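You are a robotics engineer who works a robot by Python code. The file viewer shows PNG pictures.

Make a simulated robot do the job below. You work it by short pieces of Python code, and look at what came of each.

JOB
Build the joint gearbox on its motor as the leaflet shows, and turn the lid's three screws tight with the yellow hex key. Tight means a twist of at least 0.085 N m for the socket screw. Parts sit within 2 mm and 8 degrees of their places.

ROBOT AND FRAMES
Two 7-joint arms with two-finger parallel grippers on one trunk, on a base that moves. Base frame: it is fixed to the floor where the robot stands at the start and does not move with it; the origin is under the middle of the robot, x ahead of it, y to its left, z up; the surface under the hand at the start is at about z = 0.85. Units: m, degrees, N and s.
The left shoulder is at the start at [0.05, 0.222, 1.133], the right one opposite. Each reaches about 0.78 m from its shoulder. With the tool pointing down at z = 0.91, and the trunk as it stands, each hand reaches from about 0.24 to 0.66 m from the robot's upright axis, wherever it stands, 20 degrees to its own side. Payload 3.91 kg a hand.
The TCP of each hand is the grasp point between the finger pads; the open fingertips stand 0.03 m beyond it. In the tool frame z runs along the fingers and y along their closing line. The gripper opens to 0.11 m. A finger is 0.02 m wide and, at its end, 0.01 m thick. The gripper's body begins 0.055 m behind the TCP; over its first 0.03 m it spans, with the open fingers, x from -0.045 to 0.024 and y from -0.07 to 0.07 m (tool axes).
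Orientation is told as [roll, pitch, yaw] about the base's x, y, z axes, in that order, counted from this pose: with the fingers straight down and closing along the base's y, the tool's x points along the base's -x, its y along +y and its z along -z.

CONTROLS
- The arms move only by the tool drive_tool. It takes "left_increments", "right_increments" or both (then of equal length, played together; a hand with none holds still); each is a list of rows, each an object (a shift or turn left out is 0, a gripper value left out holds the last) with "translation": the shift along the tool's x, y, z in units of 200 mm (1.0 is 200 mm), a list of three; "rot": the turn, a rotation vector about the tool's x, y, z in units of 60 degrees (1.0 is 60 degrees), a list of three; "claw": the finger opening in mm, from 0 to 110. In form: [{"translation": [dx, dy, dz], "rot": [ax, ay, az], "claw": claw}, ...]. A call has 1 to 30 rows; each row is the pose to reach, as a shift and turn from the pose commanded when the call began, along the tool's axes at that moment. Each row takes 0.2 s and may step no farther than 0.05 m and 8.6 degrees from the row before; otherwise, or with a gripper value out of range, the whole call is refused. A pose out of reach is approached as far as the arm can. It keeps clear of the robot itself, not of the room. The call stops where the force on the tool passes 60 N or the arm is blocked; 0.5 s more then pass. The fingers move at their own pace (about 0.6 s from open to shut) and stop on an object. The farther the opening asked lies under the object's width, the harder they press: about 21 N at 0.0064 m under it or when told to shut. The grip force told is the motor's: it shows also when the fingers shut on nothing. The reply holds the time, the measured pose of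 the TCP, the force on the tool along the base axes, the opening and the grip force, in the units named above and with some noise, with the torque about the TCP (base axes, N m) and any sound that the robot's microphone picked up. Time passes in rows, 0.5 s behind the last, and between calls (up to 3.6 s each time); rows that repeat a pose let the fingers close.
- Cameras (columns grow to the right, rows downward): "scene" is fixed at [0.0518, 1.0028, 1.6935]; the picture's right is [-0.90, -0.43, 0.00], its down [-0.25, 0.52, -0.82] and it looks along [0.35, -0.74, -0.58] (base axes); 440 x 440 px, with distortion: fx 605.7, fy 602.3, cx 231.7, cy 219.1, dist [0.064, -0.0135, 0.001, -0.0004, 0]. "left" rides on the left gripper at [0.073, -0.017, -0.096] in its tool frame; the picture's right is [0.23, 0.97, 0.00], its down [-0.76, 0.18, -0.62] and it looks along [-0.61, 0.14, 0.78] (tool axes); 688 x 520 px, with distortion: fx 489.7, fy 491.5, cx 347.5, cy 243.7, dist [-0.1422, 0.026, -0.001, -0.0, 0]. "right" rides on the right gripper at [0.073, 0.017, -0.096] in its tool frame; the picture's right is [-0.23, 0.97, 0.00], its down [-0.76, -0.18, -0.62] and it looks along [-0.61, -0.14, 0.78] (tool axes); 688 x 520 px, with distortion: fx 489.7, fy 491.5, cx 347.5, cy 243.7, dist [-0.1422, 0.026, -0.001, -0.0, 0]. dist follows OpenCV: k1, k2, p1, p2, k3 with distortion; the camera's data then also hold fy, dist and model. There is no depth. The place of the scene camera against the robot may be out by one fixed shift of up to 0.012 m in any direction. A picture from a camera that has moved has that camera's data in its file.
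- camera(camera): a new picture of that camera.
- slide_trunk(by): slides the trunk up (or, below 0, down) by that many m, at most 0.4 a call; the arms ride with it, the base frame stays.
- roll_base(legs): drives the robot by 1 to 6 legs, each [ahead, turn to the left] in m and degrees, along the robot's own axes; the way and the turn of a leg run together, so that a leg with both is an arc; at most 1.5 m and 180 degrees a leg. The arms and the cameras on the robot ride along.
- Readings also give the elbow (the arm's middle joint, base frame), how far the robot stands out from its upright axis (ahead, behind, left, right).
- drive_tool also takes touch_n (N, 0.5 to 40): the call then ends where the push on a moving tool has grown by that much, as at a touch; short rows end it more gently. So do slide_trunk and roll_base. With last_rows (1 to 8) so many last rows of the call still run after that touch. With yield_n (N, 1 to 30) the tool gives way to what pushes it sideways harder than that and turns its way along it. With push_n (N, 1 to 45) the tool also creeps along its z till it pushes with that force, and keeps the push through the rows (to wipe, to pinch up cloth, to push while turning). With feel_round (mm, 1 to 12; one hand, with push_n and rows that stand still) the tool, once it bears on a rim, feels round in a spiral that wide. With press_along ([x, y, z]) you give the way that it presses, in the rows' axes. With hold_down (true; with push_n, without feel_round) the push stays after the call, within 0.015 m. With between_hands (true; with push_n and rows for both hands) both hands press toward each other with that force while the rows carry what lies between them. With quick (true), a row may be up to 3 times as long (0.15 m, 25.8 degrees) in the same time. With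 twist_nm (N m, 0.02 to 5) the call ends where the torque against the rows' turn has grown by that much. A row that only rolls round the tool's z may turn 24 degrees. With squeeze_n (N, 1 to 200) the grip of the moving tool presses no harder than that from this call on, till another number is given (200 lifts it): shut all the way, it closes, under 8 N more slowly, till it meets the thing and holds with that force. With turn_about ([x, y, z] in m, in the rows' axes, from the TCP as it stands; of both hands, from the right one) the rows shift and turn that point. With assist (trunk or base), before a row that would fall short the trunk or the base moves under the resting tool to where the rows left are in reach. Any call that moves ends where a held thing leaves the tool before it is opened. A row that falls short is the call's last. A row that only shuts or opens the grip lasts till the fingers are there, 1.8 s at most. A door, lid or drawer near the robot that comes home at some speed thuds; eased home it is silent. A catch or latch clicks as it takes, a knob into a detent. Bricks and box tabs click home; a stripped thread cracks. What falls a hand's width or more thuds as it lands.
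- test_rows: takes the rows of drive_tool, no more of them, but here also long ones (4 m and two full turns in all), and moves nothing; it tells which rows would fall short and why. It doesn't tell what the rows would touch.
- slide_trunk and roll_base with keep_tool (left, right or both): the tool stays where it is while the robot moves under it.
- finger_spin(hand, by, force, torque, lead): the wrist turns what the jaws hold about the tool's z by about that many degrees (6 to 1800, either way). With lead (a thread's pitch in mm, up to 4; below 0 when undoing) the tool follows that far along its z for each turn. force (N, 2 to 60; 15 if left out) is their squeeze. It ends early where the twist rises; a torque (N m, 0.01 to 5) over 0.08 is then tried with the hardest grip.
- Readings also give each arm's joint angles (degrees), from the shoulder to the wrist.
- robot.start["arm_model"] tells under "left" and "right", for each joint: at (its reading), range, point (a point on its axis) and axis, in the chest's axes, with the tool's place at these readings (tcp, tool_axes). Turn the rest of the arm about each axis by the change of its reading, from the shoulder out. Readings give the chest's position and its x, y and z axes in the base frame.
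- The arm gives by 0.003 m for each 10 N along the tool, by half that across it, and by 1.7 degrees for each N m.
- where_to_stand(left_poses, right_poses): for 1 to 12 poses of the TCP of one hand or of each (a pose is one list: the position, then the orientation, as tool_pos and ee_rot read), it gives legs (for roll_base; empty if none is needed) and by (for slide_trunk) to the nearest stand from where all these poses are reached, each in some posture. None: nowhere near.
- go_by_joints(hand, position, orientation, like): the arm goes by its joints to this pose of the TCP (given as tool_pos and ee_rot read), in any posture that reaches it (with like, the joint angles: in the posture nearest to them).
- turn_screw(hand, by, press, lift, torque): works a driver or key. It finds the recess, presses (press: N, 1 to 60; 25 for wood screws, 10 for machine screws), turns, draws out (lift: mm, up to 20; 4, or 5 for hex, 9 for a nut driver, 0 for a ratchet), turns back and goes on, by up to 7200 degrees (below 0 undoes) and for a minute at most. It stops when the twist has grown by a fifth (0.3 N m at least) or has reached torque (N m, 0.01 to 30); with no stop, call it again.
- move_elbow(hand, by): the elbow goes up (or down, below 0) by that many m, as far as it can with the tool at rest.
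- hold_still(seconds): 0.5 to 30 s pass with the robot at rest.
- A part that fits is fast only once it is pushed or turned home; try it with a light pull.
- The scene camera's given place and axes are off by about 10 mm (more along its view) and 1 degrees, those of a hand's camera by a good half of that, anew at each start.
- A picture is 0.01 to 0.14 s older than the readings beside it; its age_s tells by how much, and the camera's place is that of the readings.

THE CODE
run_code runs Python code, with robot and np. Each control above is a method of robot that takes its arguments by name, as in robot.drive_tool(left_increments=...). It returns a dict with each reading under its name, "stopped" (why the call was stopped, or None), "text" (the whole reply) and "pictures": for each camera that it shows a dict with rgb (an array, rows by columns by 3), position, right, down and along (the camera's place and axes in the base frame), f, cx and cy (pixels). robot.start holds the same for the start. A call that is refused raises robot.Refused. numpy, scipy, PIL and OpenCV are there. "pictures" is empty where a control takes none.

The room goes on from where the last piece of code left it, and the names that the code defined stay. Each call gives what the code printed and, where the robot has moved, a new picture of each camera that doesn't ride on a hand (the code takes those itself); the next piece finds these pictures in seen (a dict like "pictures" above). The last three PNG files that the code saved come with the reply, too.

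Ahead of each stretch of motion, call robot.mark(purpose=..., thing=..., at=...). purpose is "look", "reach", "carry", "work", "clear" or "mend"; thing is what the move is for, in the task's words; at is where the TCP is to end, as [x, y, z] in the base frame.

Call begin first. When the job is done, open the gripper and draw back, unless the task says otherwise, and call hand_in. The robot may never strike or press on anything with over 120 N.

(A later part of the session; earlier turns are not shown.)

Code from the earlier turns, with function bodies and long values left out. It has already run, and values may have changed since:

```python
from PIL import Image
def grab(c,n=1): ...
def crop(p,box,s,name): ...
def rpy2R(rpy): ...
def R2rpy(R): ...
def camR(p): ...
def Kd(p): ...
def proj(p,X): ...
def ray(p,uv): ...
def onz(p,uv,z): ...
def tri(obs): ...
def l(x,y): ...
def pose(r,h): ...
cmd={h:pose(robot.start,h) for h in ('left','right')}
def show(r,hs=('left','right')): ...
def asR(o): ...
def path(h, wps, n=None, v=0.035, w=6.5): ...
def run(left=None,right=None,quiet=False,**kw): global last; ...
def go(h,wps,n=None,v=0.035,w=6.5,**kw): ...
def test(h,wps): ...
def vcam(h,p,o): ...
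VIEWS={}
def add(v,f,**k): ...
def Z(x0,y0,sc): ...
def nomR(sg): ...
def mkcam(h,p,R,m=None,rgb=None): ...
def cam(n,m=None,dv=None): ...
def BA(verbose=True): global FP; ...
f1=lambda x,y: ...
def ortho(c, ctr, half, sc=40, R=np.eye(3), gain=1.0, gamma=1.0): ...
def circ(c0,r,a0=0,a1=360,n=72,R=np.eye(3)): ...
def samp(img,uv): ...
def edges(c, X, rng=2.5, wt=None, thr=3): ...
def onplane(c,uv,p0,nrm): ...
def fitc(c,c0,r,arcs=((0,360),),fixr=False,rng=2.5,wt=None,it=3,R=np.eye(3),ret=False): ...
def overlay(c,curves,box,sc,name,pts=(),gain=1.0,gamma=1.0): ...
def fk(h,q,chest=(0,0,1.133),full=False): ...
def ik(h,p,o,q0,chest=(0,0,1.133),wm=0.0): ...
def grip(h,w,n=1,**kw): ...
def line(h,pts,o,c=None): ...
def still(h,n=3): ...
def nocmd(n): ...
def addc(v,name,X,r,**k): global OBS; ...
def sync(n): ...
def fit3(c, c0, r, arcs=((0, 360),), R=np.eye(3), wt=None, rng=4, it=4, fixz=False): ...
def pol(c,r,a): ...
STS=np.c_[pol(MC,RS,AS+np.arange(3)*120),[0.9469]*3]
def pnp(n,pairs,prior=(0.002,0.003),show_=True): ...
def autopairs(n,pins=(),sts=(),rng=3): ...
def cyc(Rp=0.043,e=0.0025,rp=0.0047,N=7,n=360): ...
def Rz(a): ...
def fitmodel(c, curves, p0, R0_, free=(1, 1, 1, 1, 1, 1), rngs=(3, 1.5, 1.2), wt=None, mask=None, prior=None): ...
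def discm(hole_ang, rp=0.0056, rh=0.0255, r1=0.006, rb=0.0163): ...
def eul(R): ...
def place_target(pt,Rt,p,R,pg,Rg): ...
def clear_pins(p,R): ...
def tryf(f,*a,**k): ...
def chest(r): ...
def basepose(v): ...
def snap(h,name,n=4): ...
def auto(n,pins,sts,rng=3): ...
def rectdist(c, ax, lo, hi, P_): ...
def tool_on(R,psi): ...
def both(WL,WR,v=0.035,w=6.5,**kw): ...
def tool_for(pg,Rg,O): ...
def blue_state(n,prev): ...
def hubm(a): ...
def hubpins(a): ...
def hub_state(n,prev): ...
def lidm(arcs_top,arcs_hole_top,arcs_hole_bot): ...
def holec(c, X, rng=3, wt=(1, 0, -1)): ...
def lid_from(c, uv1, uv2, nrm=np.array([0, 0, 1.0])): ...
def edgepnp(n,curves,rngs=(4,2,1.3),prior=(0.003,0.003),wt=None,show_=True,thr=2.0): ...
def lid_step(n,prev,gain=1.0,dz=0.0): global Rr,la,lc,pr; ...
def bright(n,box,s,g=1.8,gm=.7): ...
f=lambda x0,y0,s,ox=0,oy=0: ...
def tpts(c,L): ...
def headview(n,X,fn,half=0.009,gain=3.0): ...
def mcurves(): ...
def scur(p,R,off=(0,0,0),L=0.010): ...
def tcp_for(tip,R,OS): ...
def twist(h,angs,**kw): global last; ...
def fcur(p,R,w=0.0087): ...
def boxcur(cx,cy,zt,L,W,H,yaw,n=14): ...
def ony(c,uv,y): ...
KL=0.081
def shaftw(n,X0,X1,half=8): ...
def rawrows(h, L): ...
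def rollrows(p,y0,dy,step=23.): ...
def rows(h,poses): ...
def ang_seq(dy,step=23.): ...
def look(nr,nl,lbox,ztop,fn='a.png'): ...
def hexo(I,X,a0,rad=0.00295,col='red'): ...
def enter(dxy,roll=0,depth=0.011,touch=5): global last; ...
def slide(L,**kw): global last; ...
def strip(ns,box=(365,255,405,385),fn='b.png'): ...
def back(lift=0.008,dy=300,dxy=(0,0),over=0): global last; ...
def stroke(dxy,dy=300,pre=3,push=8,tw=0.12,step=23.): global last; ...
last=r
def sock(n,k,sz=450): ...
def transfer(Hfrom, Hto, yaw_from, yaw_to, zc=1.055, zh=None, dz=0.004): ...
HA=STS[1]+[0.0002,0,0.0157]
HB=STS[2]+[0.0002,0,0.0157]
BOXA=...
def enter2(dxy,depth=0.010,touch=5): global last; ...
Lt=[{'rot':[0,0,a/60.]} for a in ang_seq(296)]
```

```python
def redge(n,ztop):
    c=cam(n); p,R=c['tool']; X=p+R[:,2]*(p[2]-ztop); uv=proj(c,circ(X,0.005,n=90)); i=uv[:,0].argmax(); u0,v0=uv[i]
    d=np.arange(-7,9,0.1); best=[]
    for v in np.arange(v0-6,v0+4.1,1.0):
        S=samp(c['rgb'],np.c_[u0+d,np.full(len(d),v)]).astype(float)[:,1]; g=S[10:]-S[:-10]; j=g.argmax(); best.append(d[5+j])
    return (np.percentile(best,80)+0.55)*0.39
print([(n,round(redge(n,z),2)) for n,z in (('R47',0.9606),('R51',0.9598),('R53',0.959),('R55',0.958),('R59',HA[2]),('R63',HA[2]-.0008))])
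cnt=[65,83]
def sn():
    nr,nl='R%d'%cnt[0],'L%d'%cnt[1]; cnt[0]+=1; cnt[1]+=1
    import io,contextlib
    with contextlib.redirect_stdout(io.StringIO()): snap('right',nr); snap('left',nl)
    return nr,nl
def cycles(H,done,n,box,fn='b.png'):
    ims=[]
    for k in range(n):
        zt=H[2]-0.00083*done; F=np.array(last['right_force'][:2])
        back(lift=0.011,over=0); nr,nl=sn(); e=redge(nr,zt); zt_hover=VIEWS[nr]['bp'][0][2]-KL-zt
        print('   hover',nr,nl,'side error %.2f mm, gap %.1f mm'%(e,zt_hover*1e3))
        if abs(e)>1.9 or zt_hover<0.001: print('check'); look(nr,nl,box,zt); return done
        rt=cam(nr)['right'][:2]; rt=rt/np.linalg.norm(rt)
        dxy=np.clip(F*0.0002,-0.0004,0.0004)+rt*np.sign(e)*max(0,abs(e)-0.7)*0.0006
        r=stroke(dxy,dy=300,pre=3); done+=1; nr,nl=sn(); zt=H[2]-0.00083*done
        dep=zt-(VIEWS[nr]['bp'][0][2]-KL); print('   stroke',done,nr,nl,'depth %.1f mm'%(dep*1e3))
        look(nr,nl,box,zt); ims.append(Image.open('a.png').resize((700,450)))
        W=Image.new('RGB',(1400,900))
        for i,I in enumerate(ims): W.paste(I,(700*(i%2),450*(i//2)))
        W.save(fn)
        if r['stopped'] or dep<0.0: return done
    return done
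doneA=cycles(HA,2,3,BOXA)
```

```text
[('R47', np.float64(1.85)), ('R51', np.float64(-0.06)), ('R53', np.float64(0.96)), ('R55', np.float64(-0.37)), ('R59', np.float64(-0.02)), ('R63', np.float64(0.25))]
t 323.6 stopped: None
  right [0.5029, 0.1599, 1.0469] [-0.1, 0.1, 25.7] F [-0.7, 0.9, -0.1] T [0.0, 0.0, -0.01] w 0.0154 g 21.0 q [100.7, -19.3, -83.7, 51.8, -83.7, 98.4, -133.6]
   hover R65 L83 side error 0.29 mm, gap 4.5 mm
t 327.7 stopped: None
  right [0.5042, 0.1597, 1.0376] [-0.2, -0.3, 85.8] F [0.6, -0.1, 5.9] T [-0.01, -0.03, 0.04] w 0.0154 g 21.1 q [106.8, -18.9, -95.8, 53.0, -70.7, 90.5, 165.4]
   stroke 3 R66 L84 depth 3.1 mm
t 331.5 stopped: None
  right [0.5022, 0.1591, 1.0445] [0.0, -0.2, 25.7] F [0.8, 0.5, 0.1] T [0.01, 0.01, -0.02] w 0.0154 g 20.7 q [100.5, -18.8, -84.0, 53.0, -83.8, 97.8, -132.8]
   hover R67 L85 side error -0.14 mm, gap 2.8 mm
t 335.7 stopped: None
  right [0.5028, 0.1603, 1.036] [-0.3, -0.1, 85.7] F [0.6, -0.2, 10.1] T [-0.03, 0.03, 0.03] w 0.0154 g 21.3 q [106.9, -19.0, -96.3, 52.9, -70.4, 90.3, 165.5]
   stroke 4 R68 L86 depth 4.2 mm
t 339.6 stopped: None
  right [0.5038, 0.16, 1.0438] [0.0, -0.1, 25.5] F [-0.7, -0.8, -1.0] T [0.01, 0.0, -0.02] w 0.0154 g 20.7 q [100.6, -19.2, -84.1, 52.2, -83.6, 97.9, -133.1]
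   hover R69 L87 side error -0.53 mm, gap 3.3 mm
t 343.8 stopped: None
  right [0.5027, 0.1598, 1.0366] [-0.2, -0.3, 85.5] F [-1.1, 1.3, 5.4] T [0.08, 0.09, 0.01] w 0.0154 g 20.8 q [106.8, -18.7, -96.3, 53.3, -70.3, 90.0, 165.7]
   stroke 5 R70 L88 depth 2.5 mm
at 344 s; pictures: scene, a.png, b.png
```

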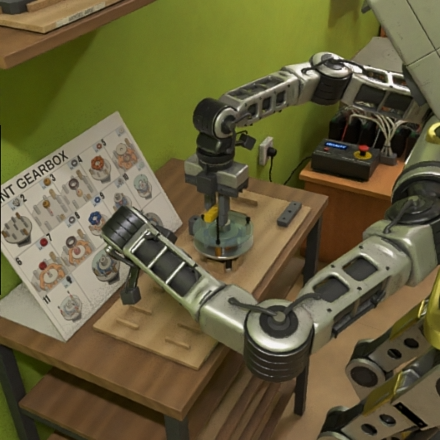

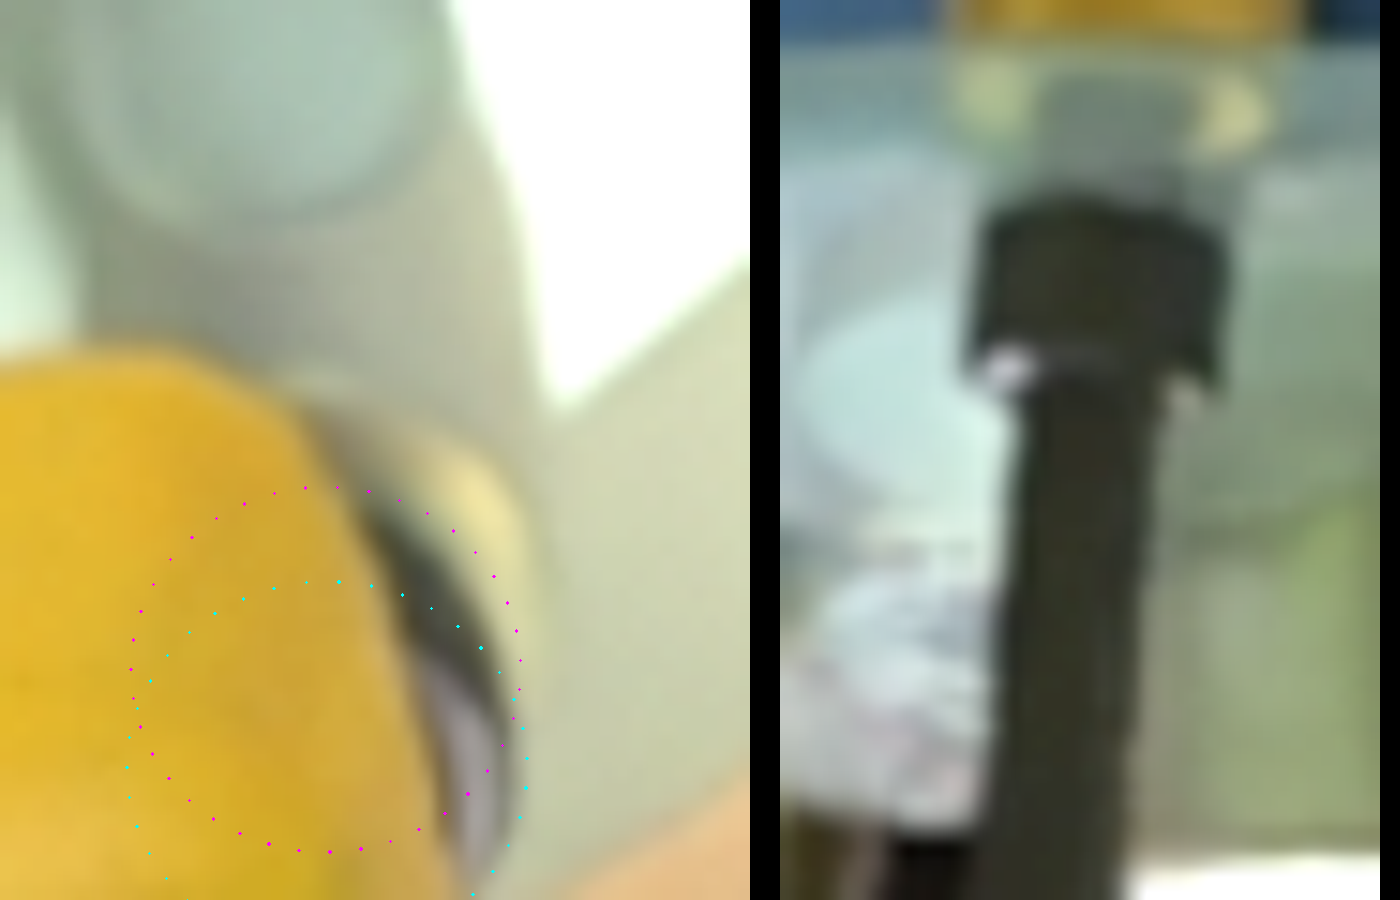

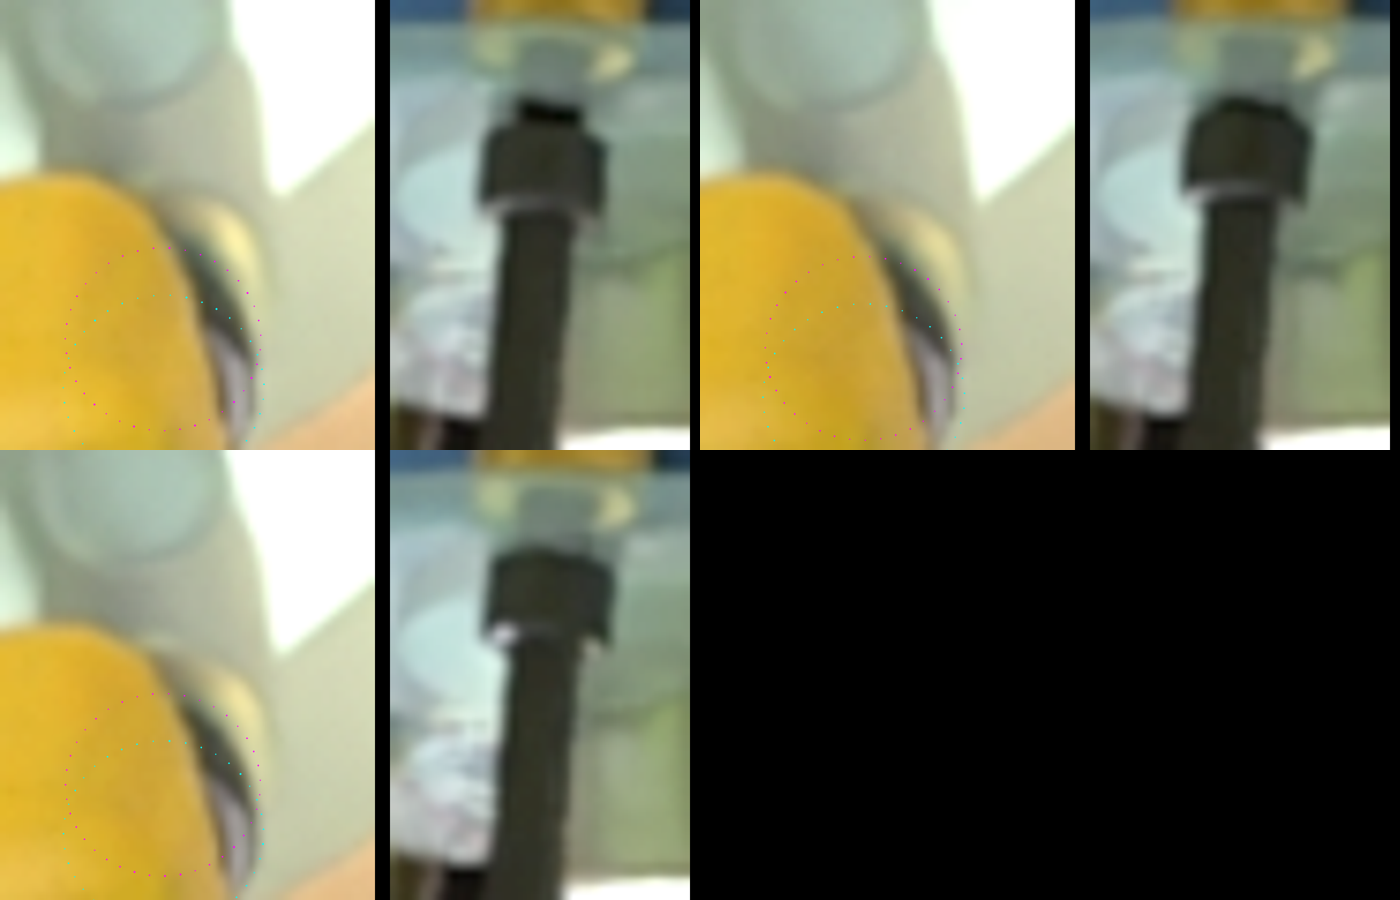

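```python
def final(H,done,box,step=11.5,tw=0.09):
    zt=H[2]-0.00083*done; F=np.array(last['right_force'][:2])
    back(lift=0.011,over=0); nr,nl=sn(); e=redge(nr,zt); g=VIEWS[nr]['bp'][0][2]-KL-zt
    print('   hover',nr,nl,'side error %.2f mm, gap %.1f mm'%(e,g*1e3))
    if abs(e)>1.9 or g<0.001: print('check'); look(nr,nl,box,zt); return
    rt=cam(nr)['right'][:2]; rt=rt/np.linalg.norm(rt); y0=last['right_ee_rot'][2]
    dxy=np.clip(F*0.0002,-0.0004,0.0004)+rt*np.sign(e)*max(0,abs(e)-0.7)*0.0006
    r=stroke(dxy,dy=295,pre=3,step=step,tw=tw,push=10); nr,nl=sn(); print(nr,nl,'turned',(y0-last['right_ee_rot'][2])%360); look(nr,nl,box,zt)
final(HA,5,BOXA)
print(last['text'])
```

```text
t 347.6 stopped: None
  right [0.504, 0.1605, 1.0438] [-0.1, 0.2, 25.5] F [0.9, 0.2, -0.7] T [0.01, 0.02, 0.0] w 0.0154 g 21.1 q [100.5, -19.3, -84.2, 51.8, -83.5, 98.0, -133.4]
   hover R71 L89 side error 0.33 mm, gap 3.9 mm
t 351.6 stopped: stopped in row 18 (right hand): the torque grew by the amount asked; the commanded pose is now the measured one
  right [0.5048, 0.1601, 1.0361] [0.0, -0.2, -120.9] F [-1.5, -1.1, 0.7] T [-0.1, 0.1, 0.01] w 0.0154 g 21.0 q [102.2, -19.1, -88.9, 52.1, -78.9, 95.0, 12.6]
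R72 L90 turned 146.4
time_s: 351.6
left_tool_pos: [0.5233, 0.3073, 0.9947]
left_ee_rot: [5.0, -34.7, -98.7]
left_force: [0.2, 0.2, 0.1]
left_torque: [0.02, -0.01, 0.04]
left_width: 0.0995
left_grasp_force: 0.0
left_joint angles: [72.2, 68.7, -64.8, 90.4, 116.4, -86.0, -76.1]
left_elbow: [0.2505, 0.4934, 1.1101]
right_tool_pos: [0.5048, 0.1601, 1.0361]
right_ee_rot: [0.0, -0.2, -120.9]
right_force: [-1.5, -1.1, 0.7]
right_torque: [-0.1, 0.1, 0.01]
right_width: 0.0154
right_grasp_force: 21.0
right_joint angles: [102.2, -19.1, -88.9, 52.1, -78.9, 95.0, 12.6]
right_elbow: [0.3958, -0.1055, 1.1998]
right joints allow a turn about the tool's z of: [160.0, -180.0]
trunk travel left (down, up): [-0.382, 0.1]
robot x, y, heading: [0.0786, 0.0012, 0.1]
stands out: [0.512, 0.293, 0.555, 0.293]
chest position: [0.0782, -0.0001, 1.1386]
chest axes: [[1.0, 0.0014, 0.0003], [-0.0014, 1.0, 0.0001], [-0.0003, -0.0001, 1.0]]
stopped in row 18 (right hand): the torque grew by the amount asked; the commanded pose is now the measured one
at 352 s; pictures: scene, a.png
```

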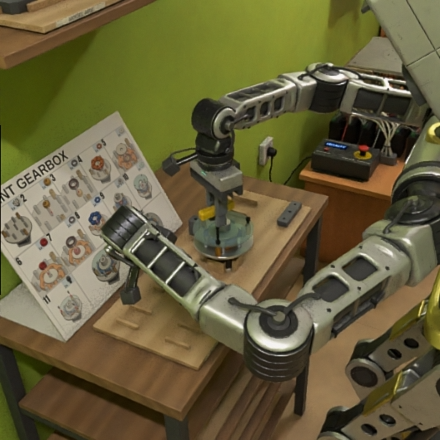

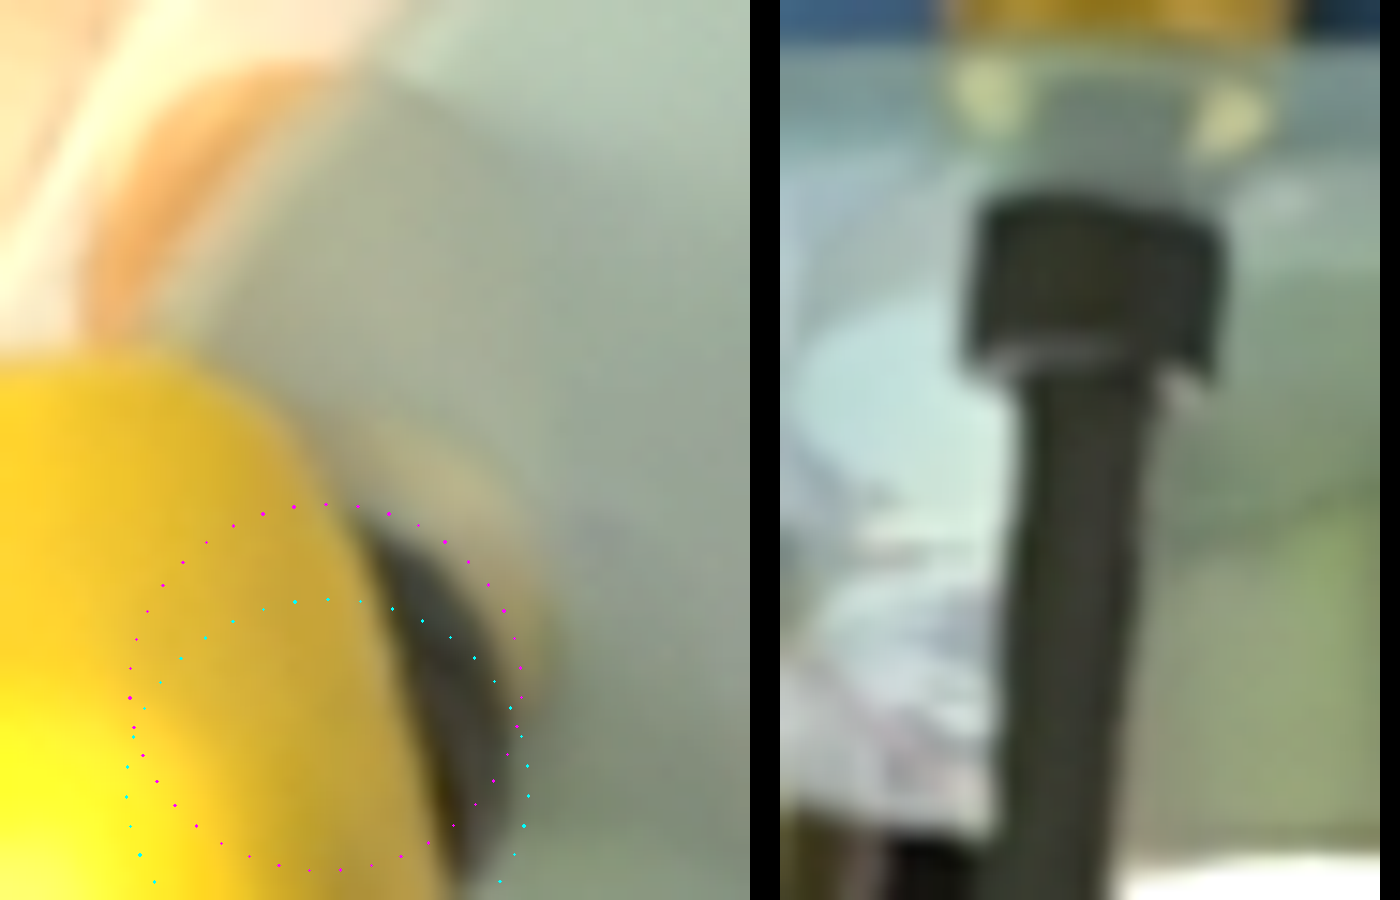

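```python
def nip(angs=(2,4,6,8,10),tw=0.18):
    global last
    r=robot.drive_tool(right_increments=[{'rot':[0,0,a/60.]} for a in angs],push_n=8,twist_nm=tw); last=r; cmd['right']=pose(r,'right'); show(r,['right']); print([l for l in r['text'].split('\n') if 'sound' in l.lower() or 'stopped' in l]); return r
r=nip()
```

```text
t 352.9 stopped: None
  right [0.5048, 0.1601, 1.036] [-0.1, -0.1, -130.8] F [-1.8, -0.8, 9.2] T [-0.06, 0.03, 0.07] w 0.0154 g 21.4 q [102.3, -19.1, -89.3, 52.0, -78.5, 94.7, 22.4]
[]
at 353 s; pictures: scene
```

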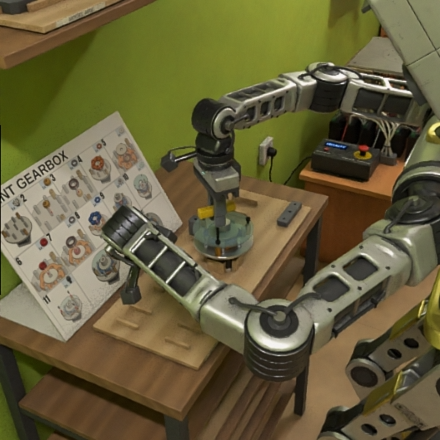

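```python
r=nip((2,5,8,11,14,16),tw=0.10)
```

```text
t 354.4 stopped: None
  right [0.5048, 0.1602, 1.036] [0.0, -0.2, -146.3] F [-0.9, -0.8, 8.9] T [-0.1, 0.02, 0.08] w 0.0154 g 20.8 q [102.7, -19.1, -89.9, 52.0, -77.8, 94.3, 38.0]
[]
at 354 s; pictures: scene
```

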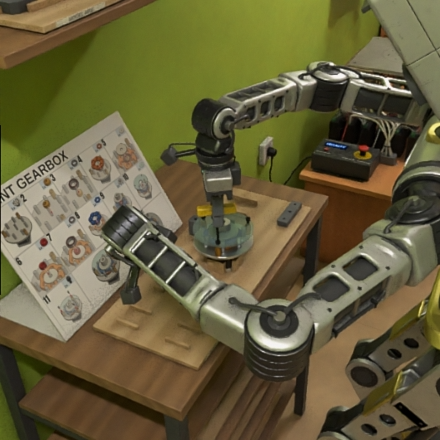

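```python
r=nip((3,8,13,18,22,24),tw=0.10)
```

```text
t 355.7 stopped: stopped in row 4 (right hand): the torque grew by the amount asked; the commanded pose is now the measured one
  right [0.5045, 0.1602, 1.0361] [0.1, 0.1, -156.4] F [-0.4, -0.3, -0.2] T [-0.01, 0.01, 0.0] w 0.0155 g 20.9 q [103.1, -18.8, -90.3, 52.9, -77.4, 93.8, 48.5]
['stopped in row 4 (right hand): the torque grew by the amount asked; the commanded pose is now the measured one']
at 356 s; pictures: scene
```

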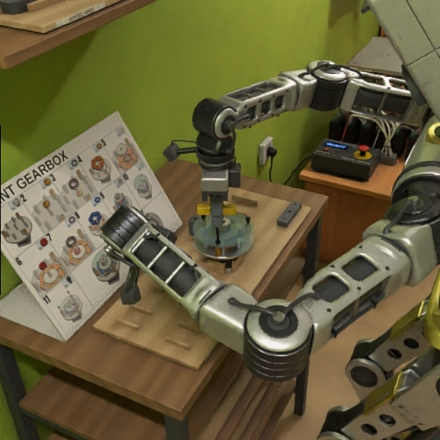

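```python
r=nip((2,4,6,8,10),tw=0.22)
```

```text
t 357.9 stopped: None
  right [0.5043, 0.1602, 1.036] [0.0, 0.4, -166.2] F [0.4, -1.1, 8.8] T [-0.08, 0.02, 0.14] w 0.0155 g 20.7 q [103.3, -18.7, -90.8, 53.0, -77.0, 93.4, 58.3]
[]
at 358 s; pictures: scene
```

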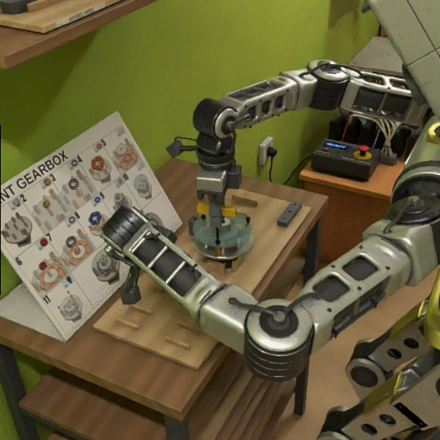

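```python
snap('right','R73',16); cnt[0]=74
ims=[x for x in (sock(n,2) for n in ['R59','R61','R63','R65','R67','R69','R71','R72','R73']) if x is not None]
W=Image.new('RGB',(450*3,450*((len(ims)+2)//3)))
for i,I in enumerate(ims): W.paste(I,(450*(i%3),450*(i//3)))
W.save('a.png')
```

```text
R73 pose [0.5039 0.1606 1.0363] [  -0.      0.37 -166.17] minus cmd [-0.4  0.4  0.3] chest z 1.14
at 358 s; pictures: a.png
```

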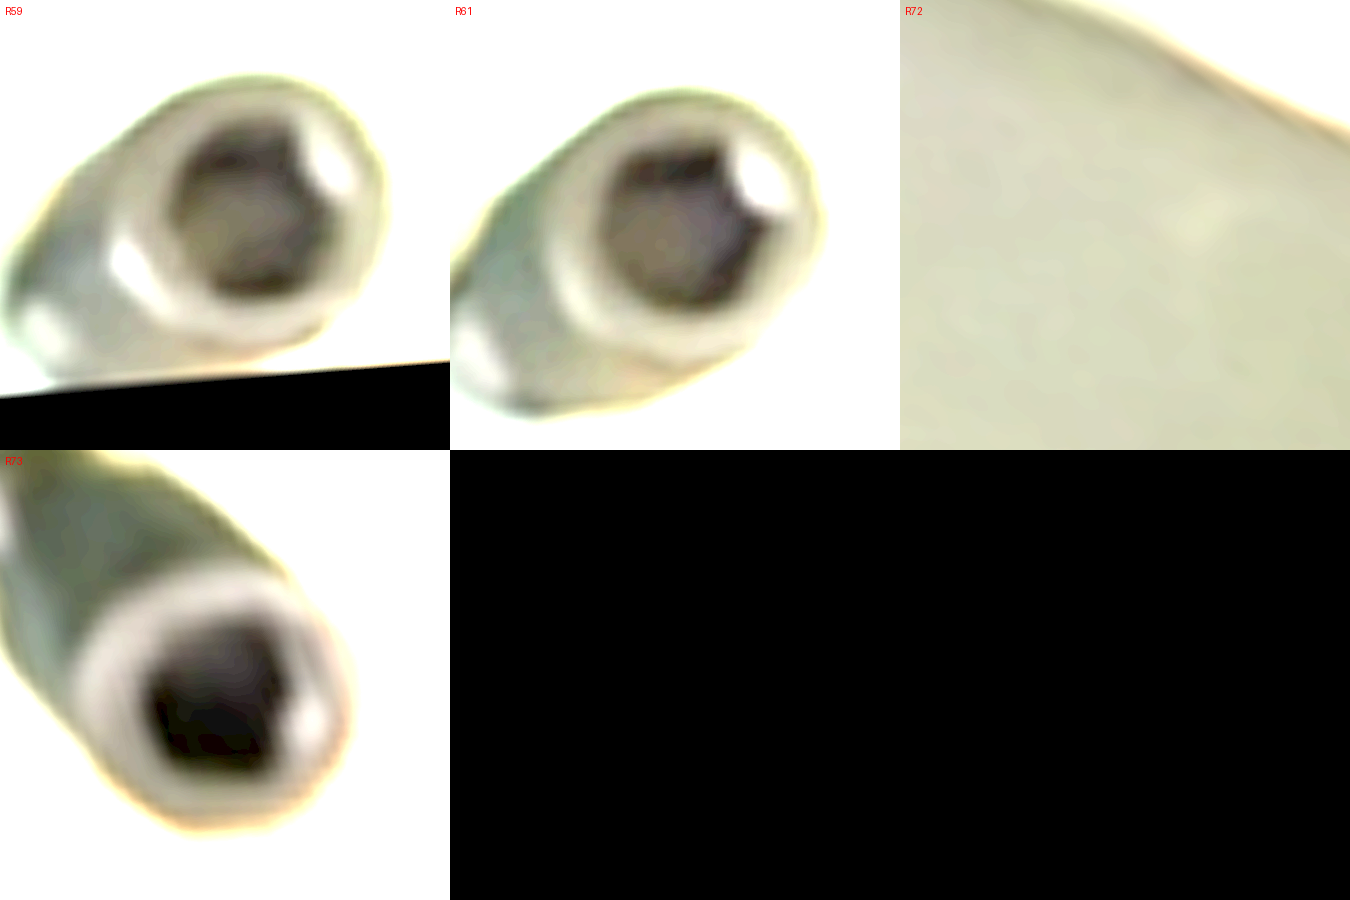

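```python
L=transfer(HA,HB,-166.2,64,zh=HB[2]+KL+0.004,dz=0.006)
t=robot.test_rows(right_increments=rows('right',L)); print(len(L),t['text'])
robot.mark(purpose='carry',thing='yellow hex key',at=list(L[-1][0]))
BOXB=(238,262,278,322)
if 'every row' in t['text']:
    r=run(right=L)
    nr,nl=sn(); print(nr,nl,VIEWS[nr]['bp'][0],redge(nr,HB[2]))
    look(nr,nl,BOXB,HB[2])
    bright(nl,(200,160,500,380),4.5,1.3,.8).save('b.png')
    bright(nr,(0,0,688,420),2,1.3,.8).save('c.png')
```

```text
16 every row is in reach
t 361.6 stopped: None
  right [0.4794, 0.0676, 1.0493] [-0.2, 0.0, 63.8] F [-0.1, -0.4, -0.1] T [0.02, 0.03, -0.04] w 0.0154 g 21.4 q [96.6, 1.3, -78.8, 82.9, -84.9, 102.0, -161.0]
R74 L91 [0.4795 0.0684 1.0497] -0.7995000000000062
at 362 s; pictures: scene, a.png, b.png, c.png
```

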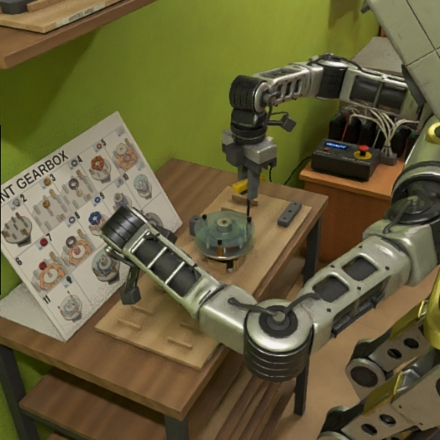

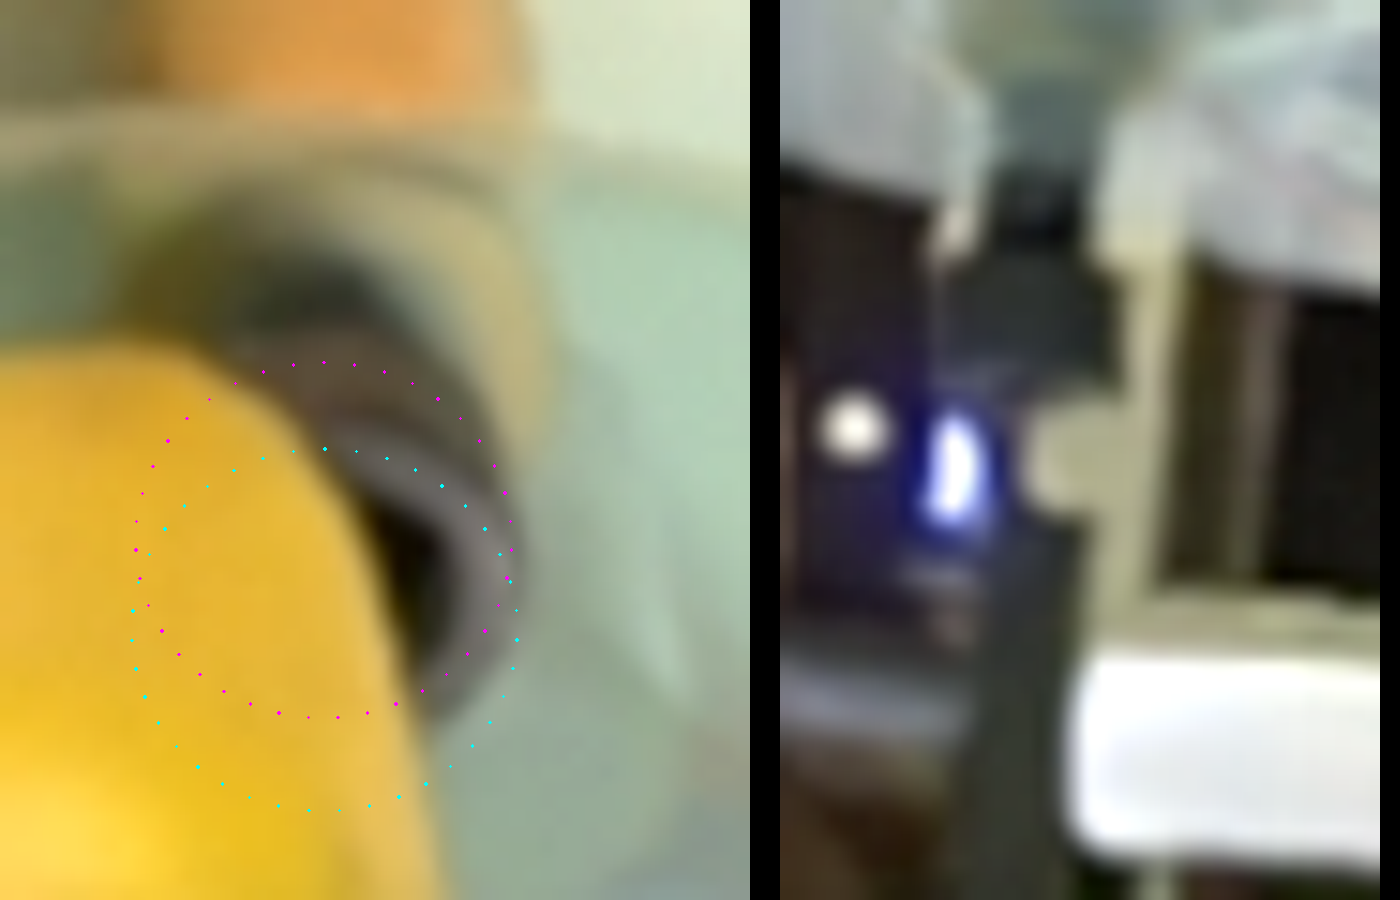

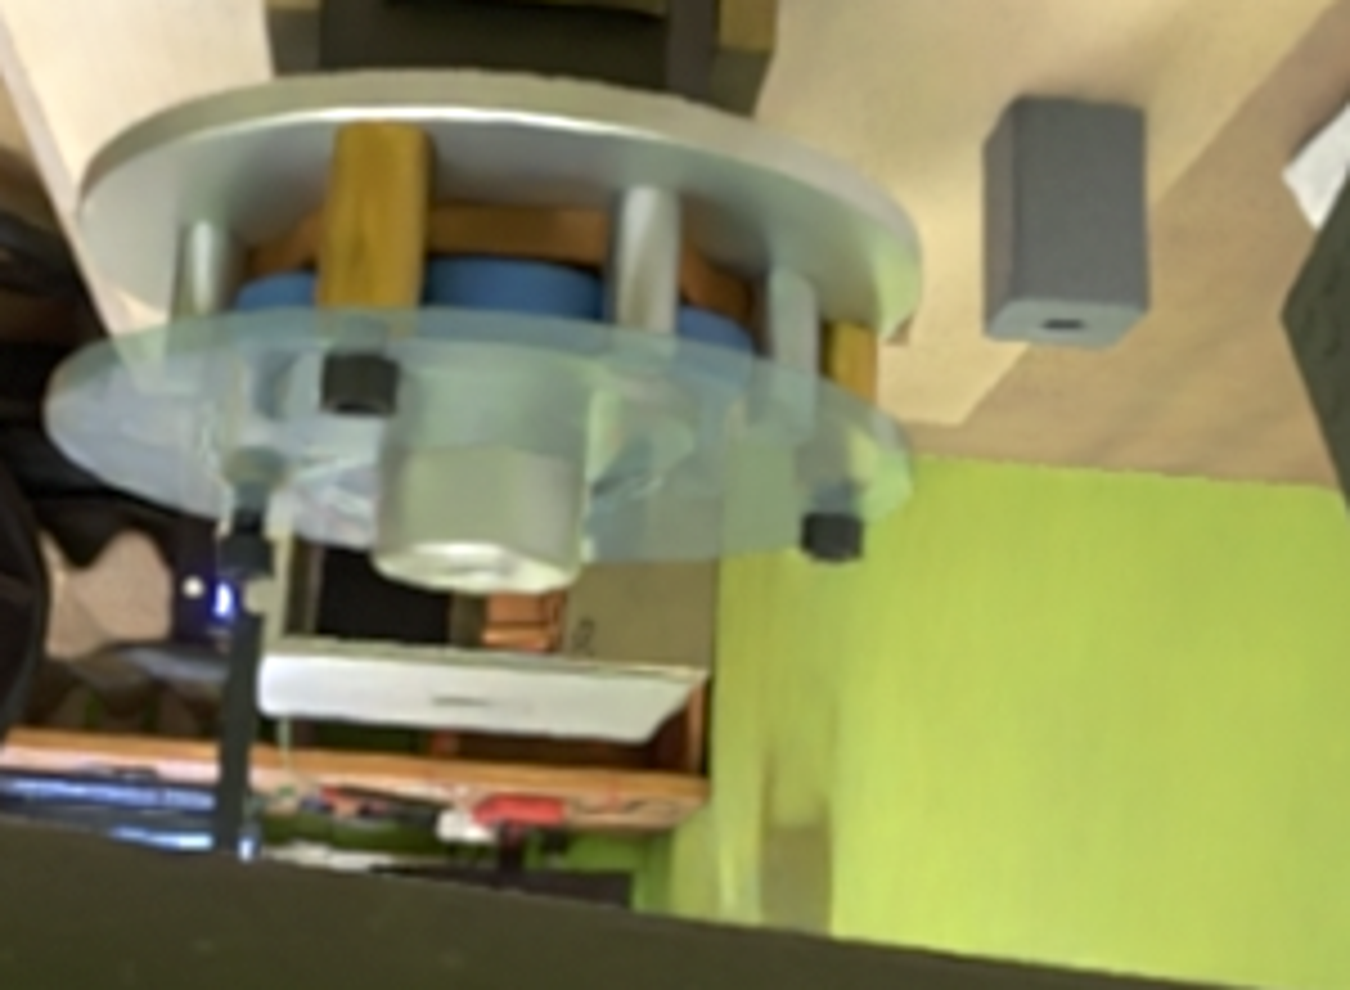

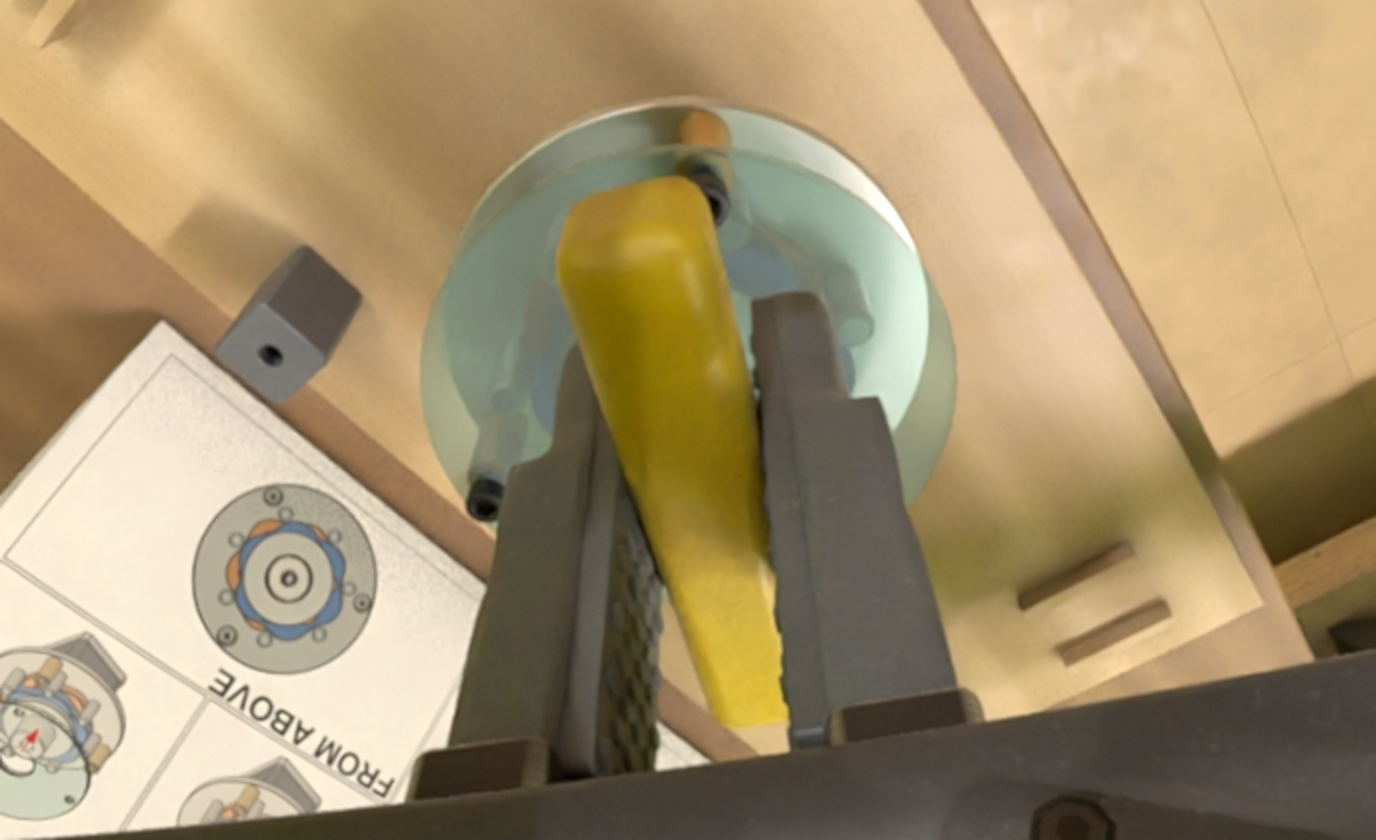

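```python
robot.mark(purpose='work',thing='lid screw (near one) with the yellow hex key',at=list(STS[2]+[-0.002,0,0.088]))
r=enter2([-0.0011,-0.0008],depth=0.017)
nr,nl=sn(); print(nr,nl,VIEWS[nr]['bp'][0],redge(nr,HB[2]))
look(nr,nl,BOXB,HB[2])
```

```text
t 363.3 stopped: stopped in row 6 (right hand): the force on the tool changed by as much as was asked; the commanded pose now lies on the row's line, as far along as the tool got
  right [0.4776, 0.067, 1.0402] [-0.2, -0.1, 63.6] F [0.3, 0.6, 0.2] T [-0.03, 0.04, 0.03] w 0.0154 g 20.8 q [95.7, 1.7, -79.5, 84.0, -85.5, 101.2, -160.3]
R75 L92 [0.478  0.0674 1.0411] -0.6045000000000068
at 363 s; pictures: scene, a.png
```

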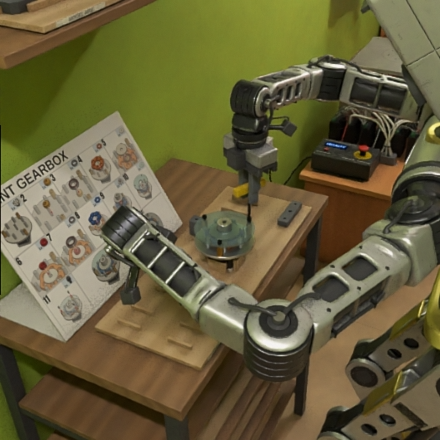

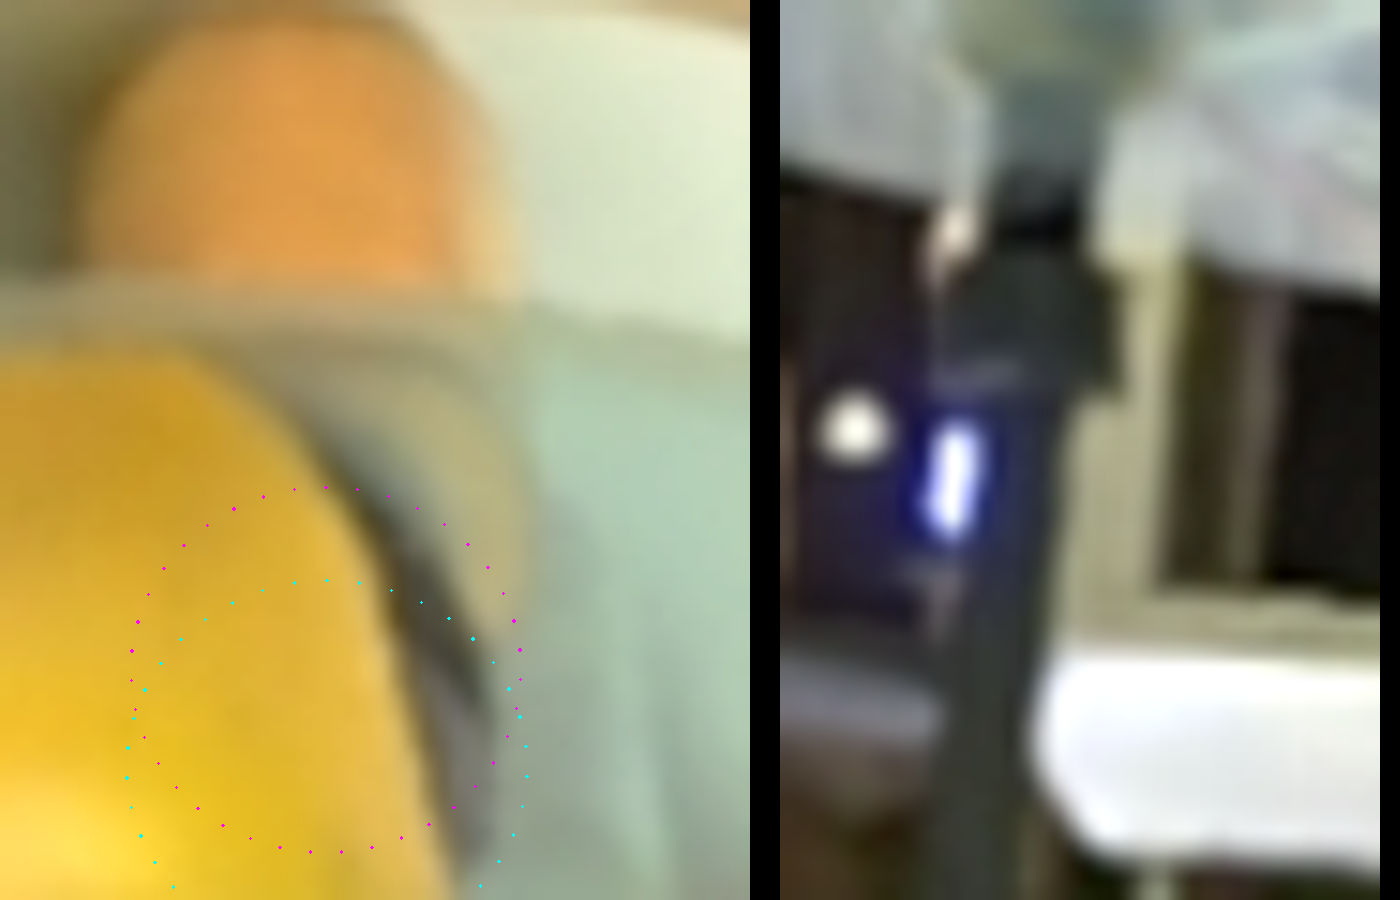

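```python
Lt=[{'rot':[0,0,a/60.]} for a in ang_seq(324)]
t=robot.test_rows(right_increments=Lt)['text']; print(t)
if 'every row' in t:
    r=stroke([0,0],dy=324,pre=1)
    nr,nl=sn(); look(nr,nl,BOXB,HB[2]-0.0009); print(nr,nl)
    bright(nr,(0,0,688,420),2,1.3,.8).save('c.png')
```

```text
every row is in reach
t 367.4 stopped: None
  right [0.4777, 0.0663, 1.0395] [-0.5, 0.3, 99.9] F [-0.3, -2.3, 8.8] T [-0.19, 0.08, 0.01] w 0.0154 g 21.0 q [106.5, 2.3, -92.6, 84.0, -73.9, 90.1, 161.4]
R76 L93
at 367 s; pictures: scene, a.png, c.png
```

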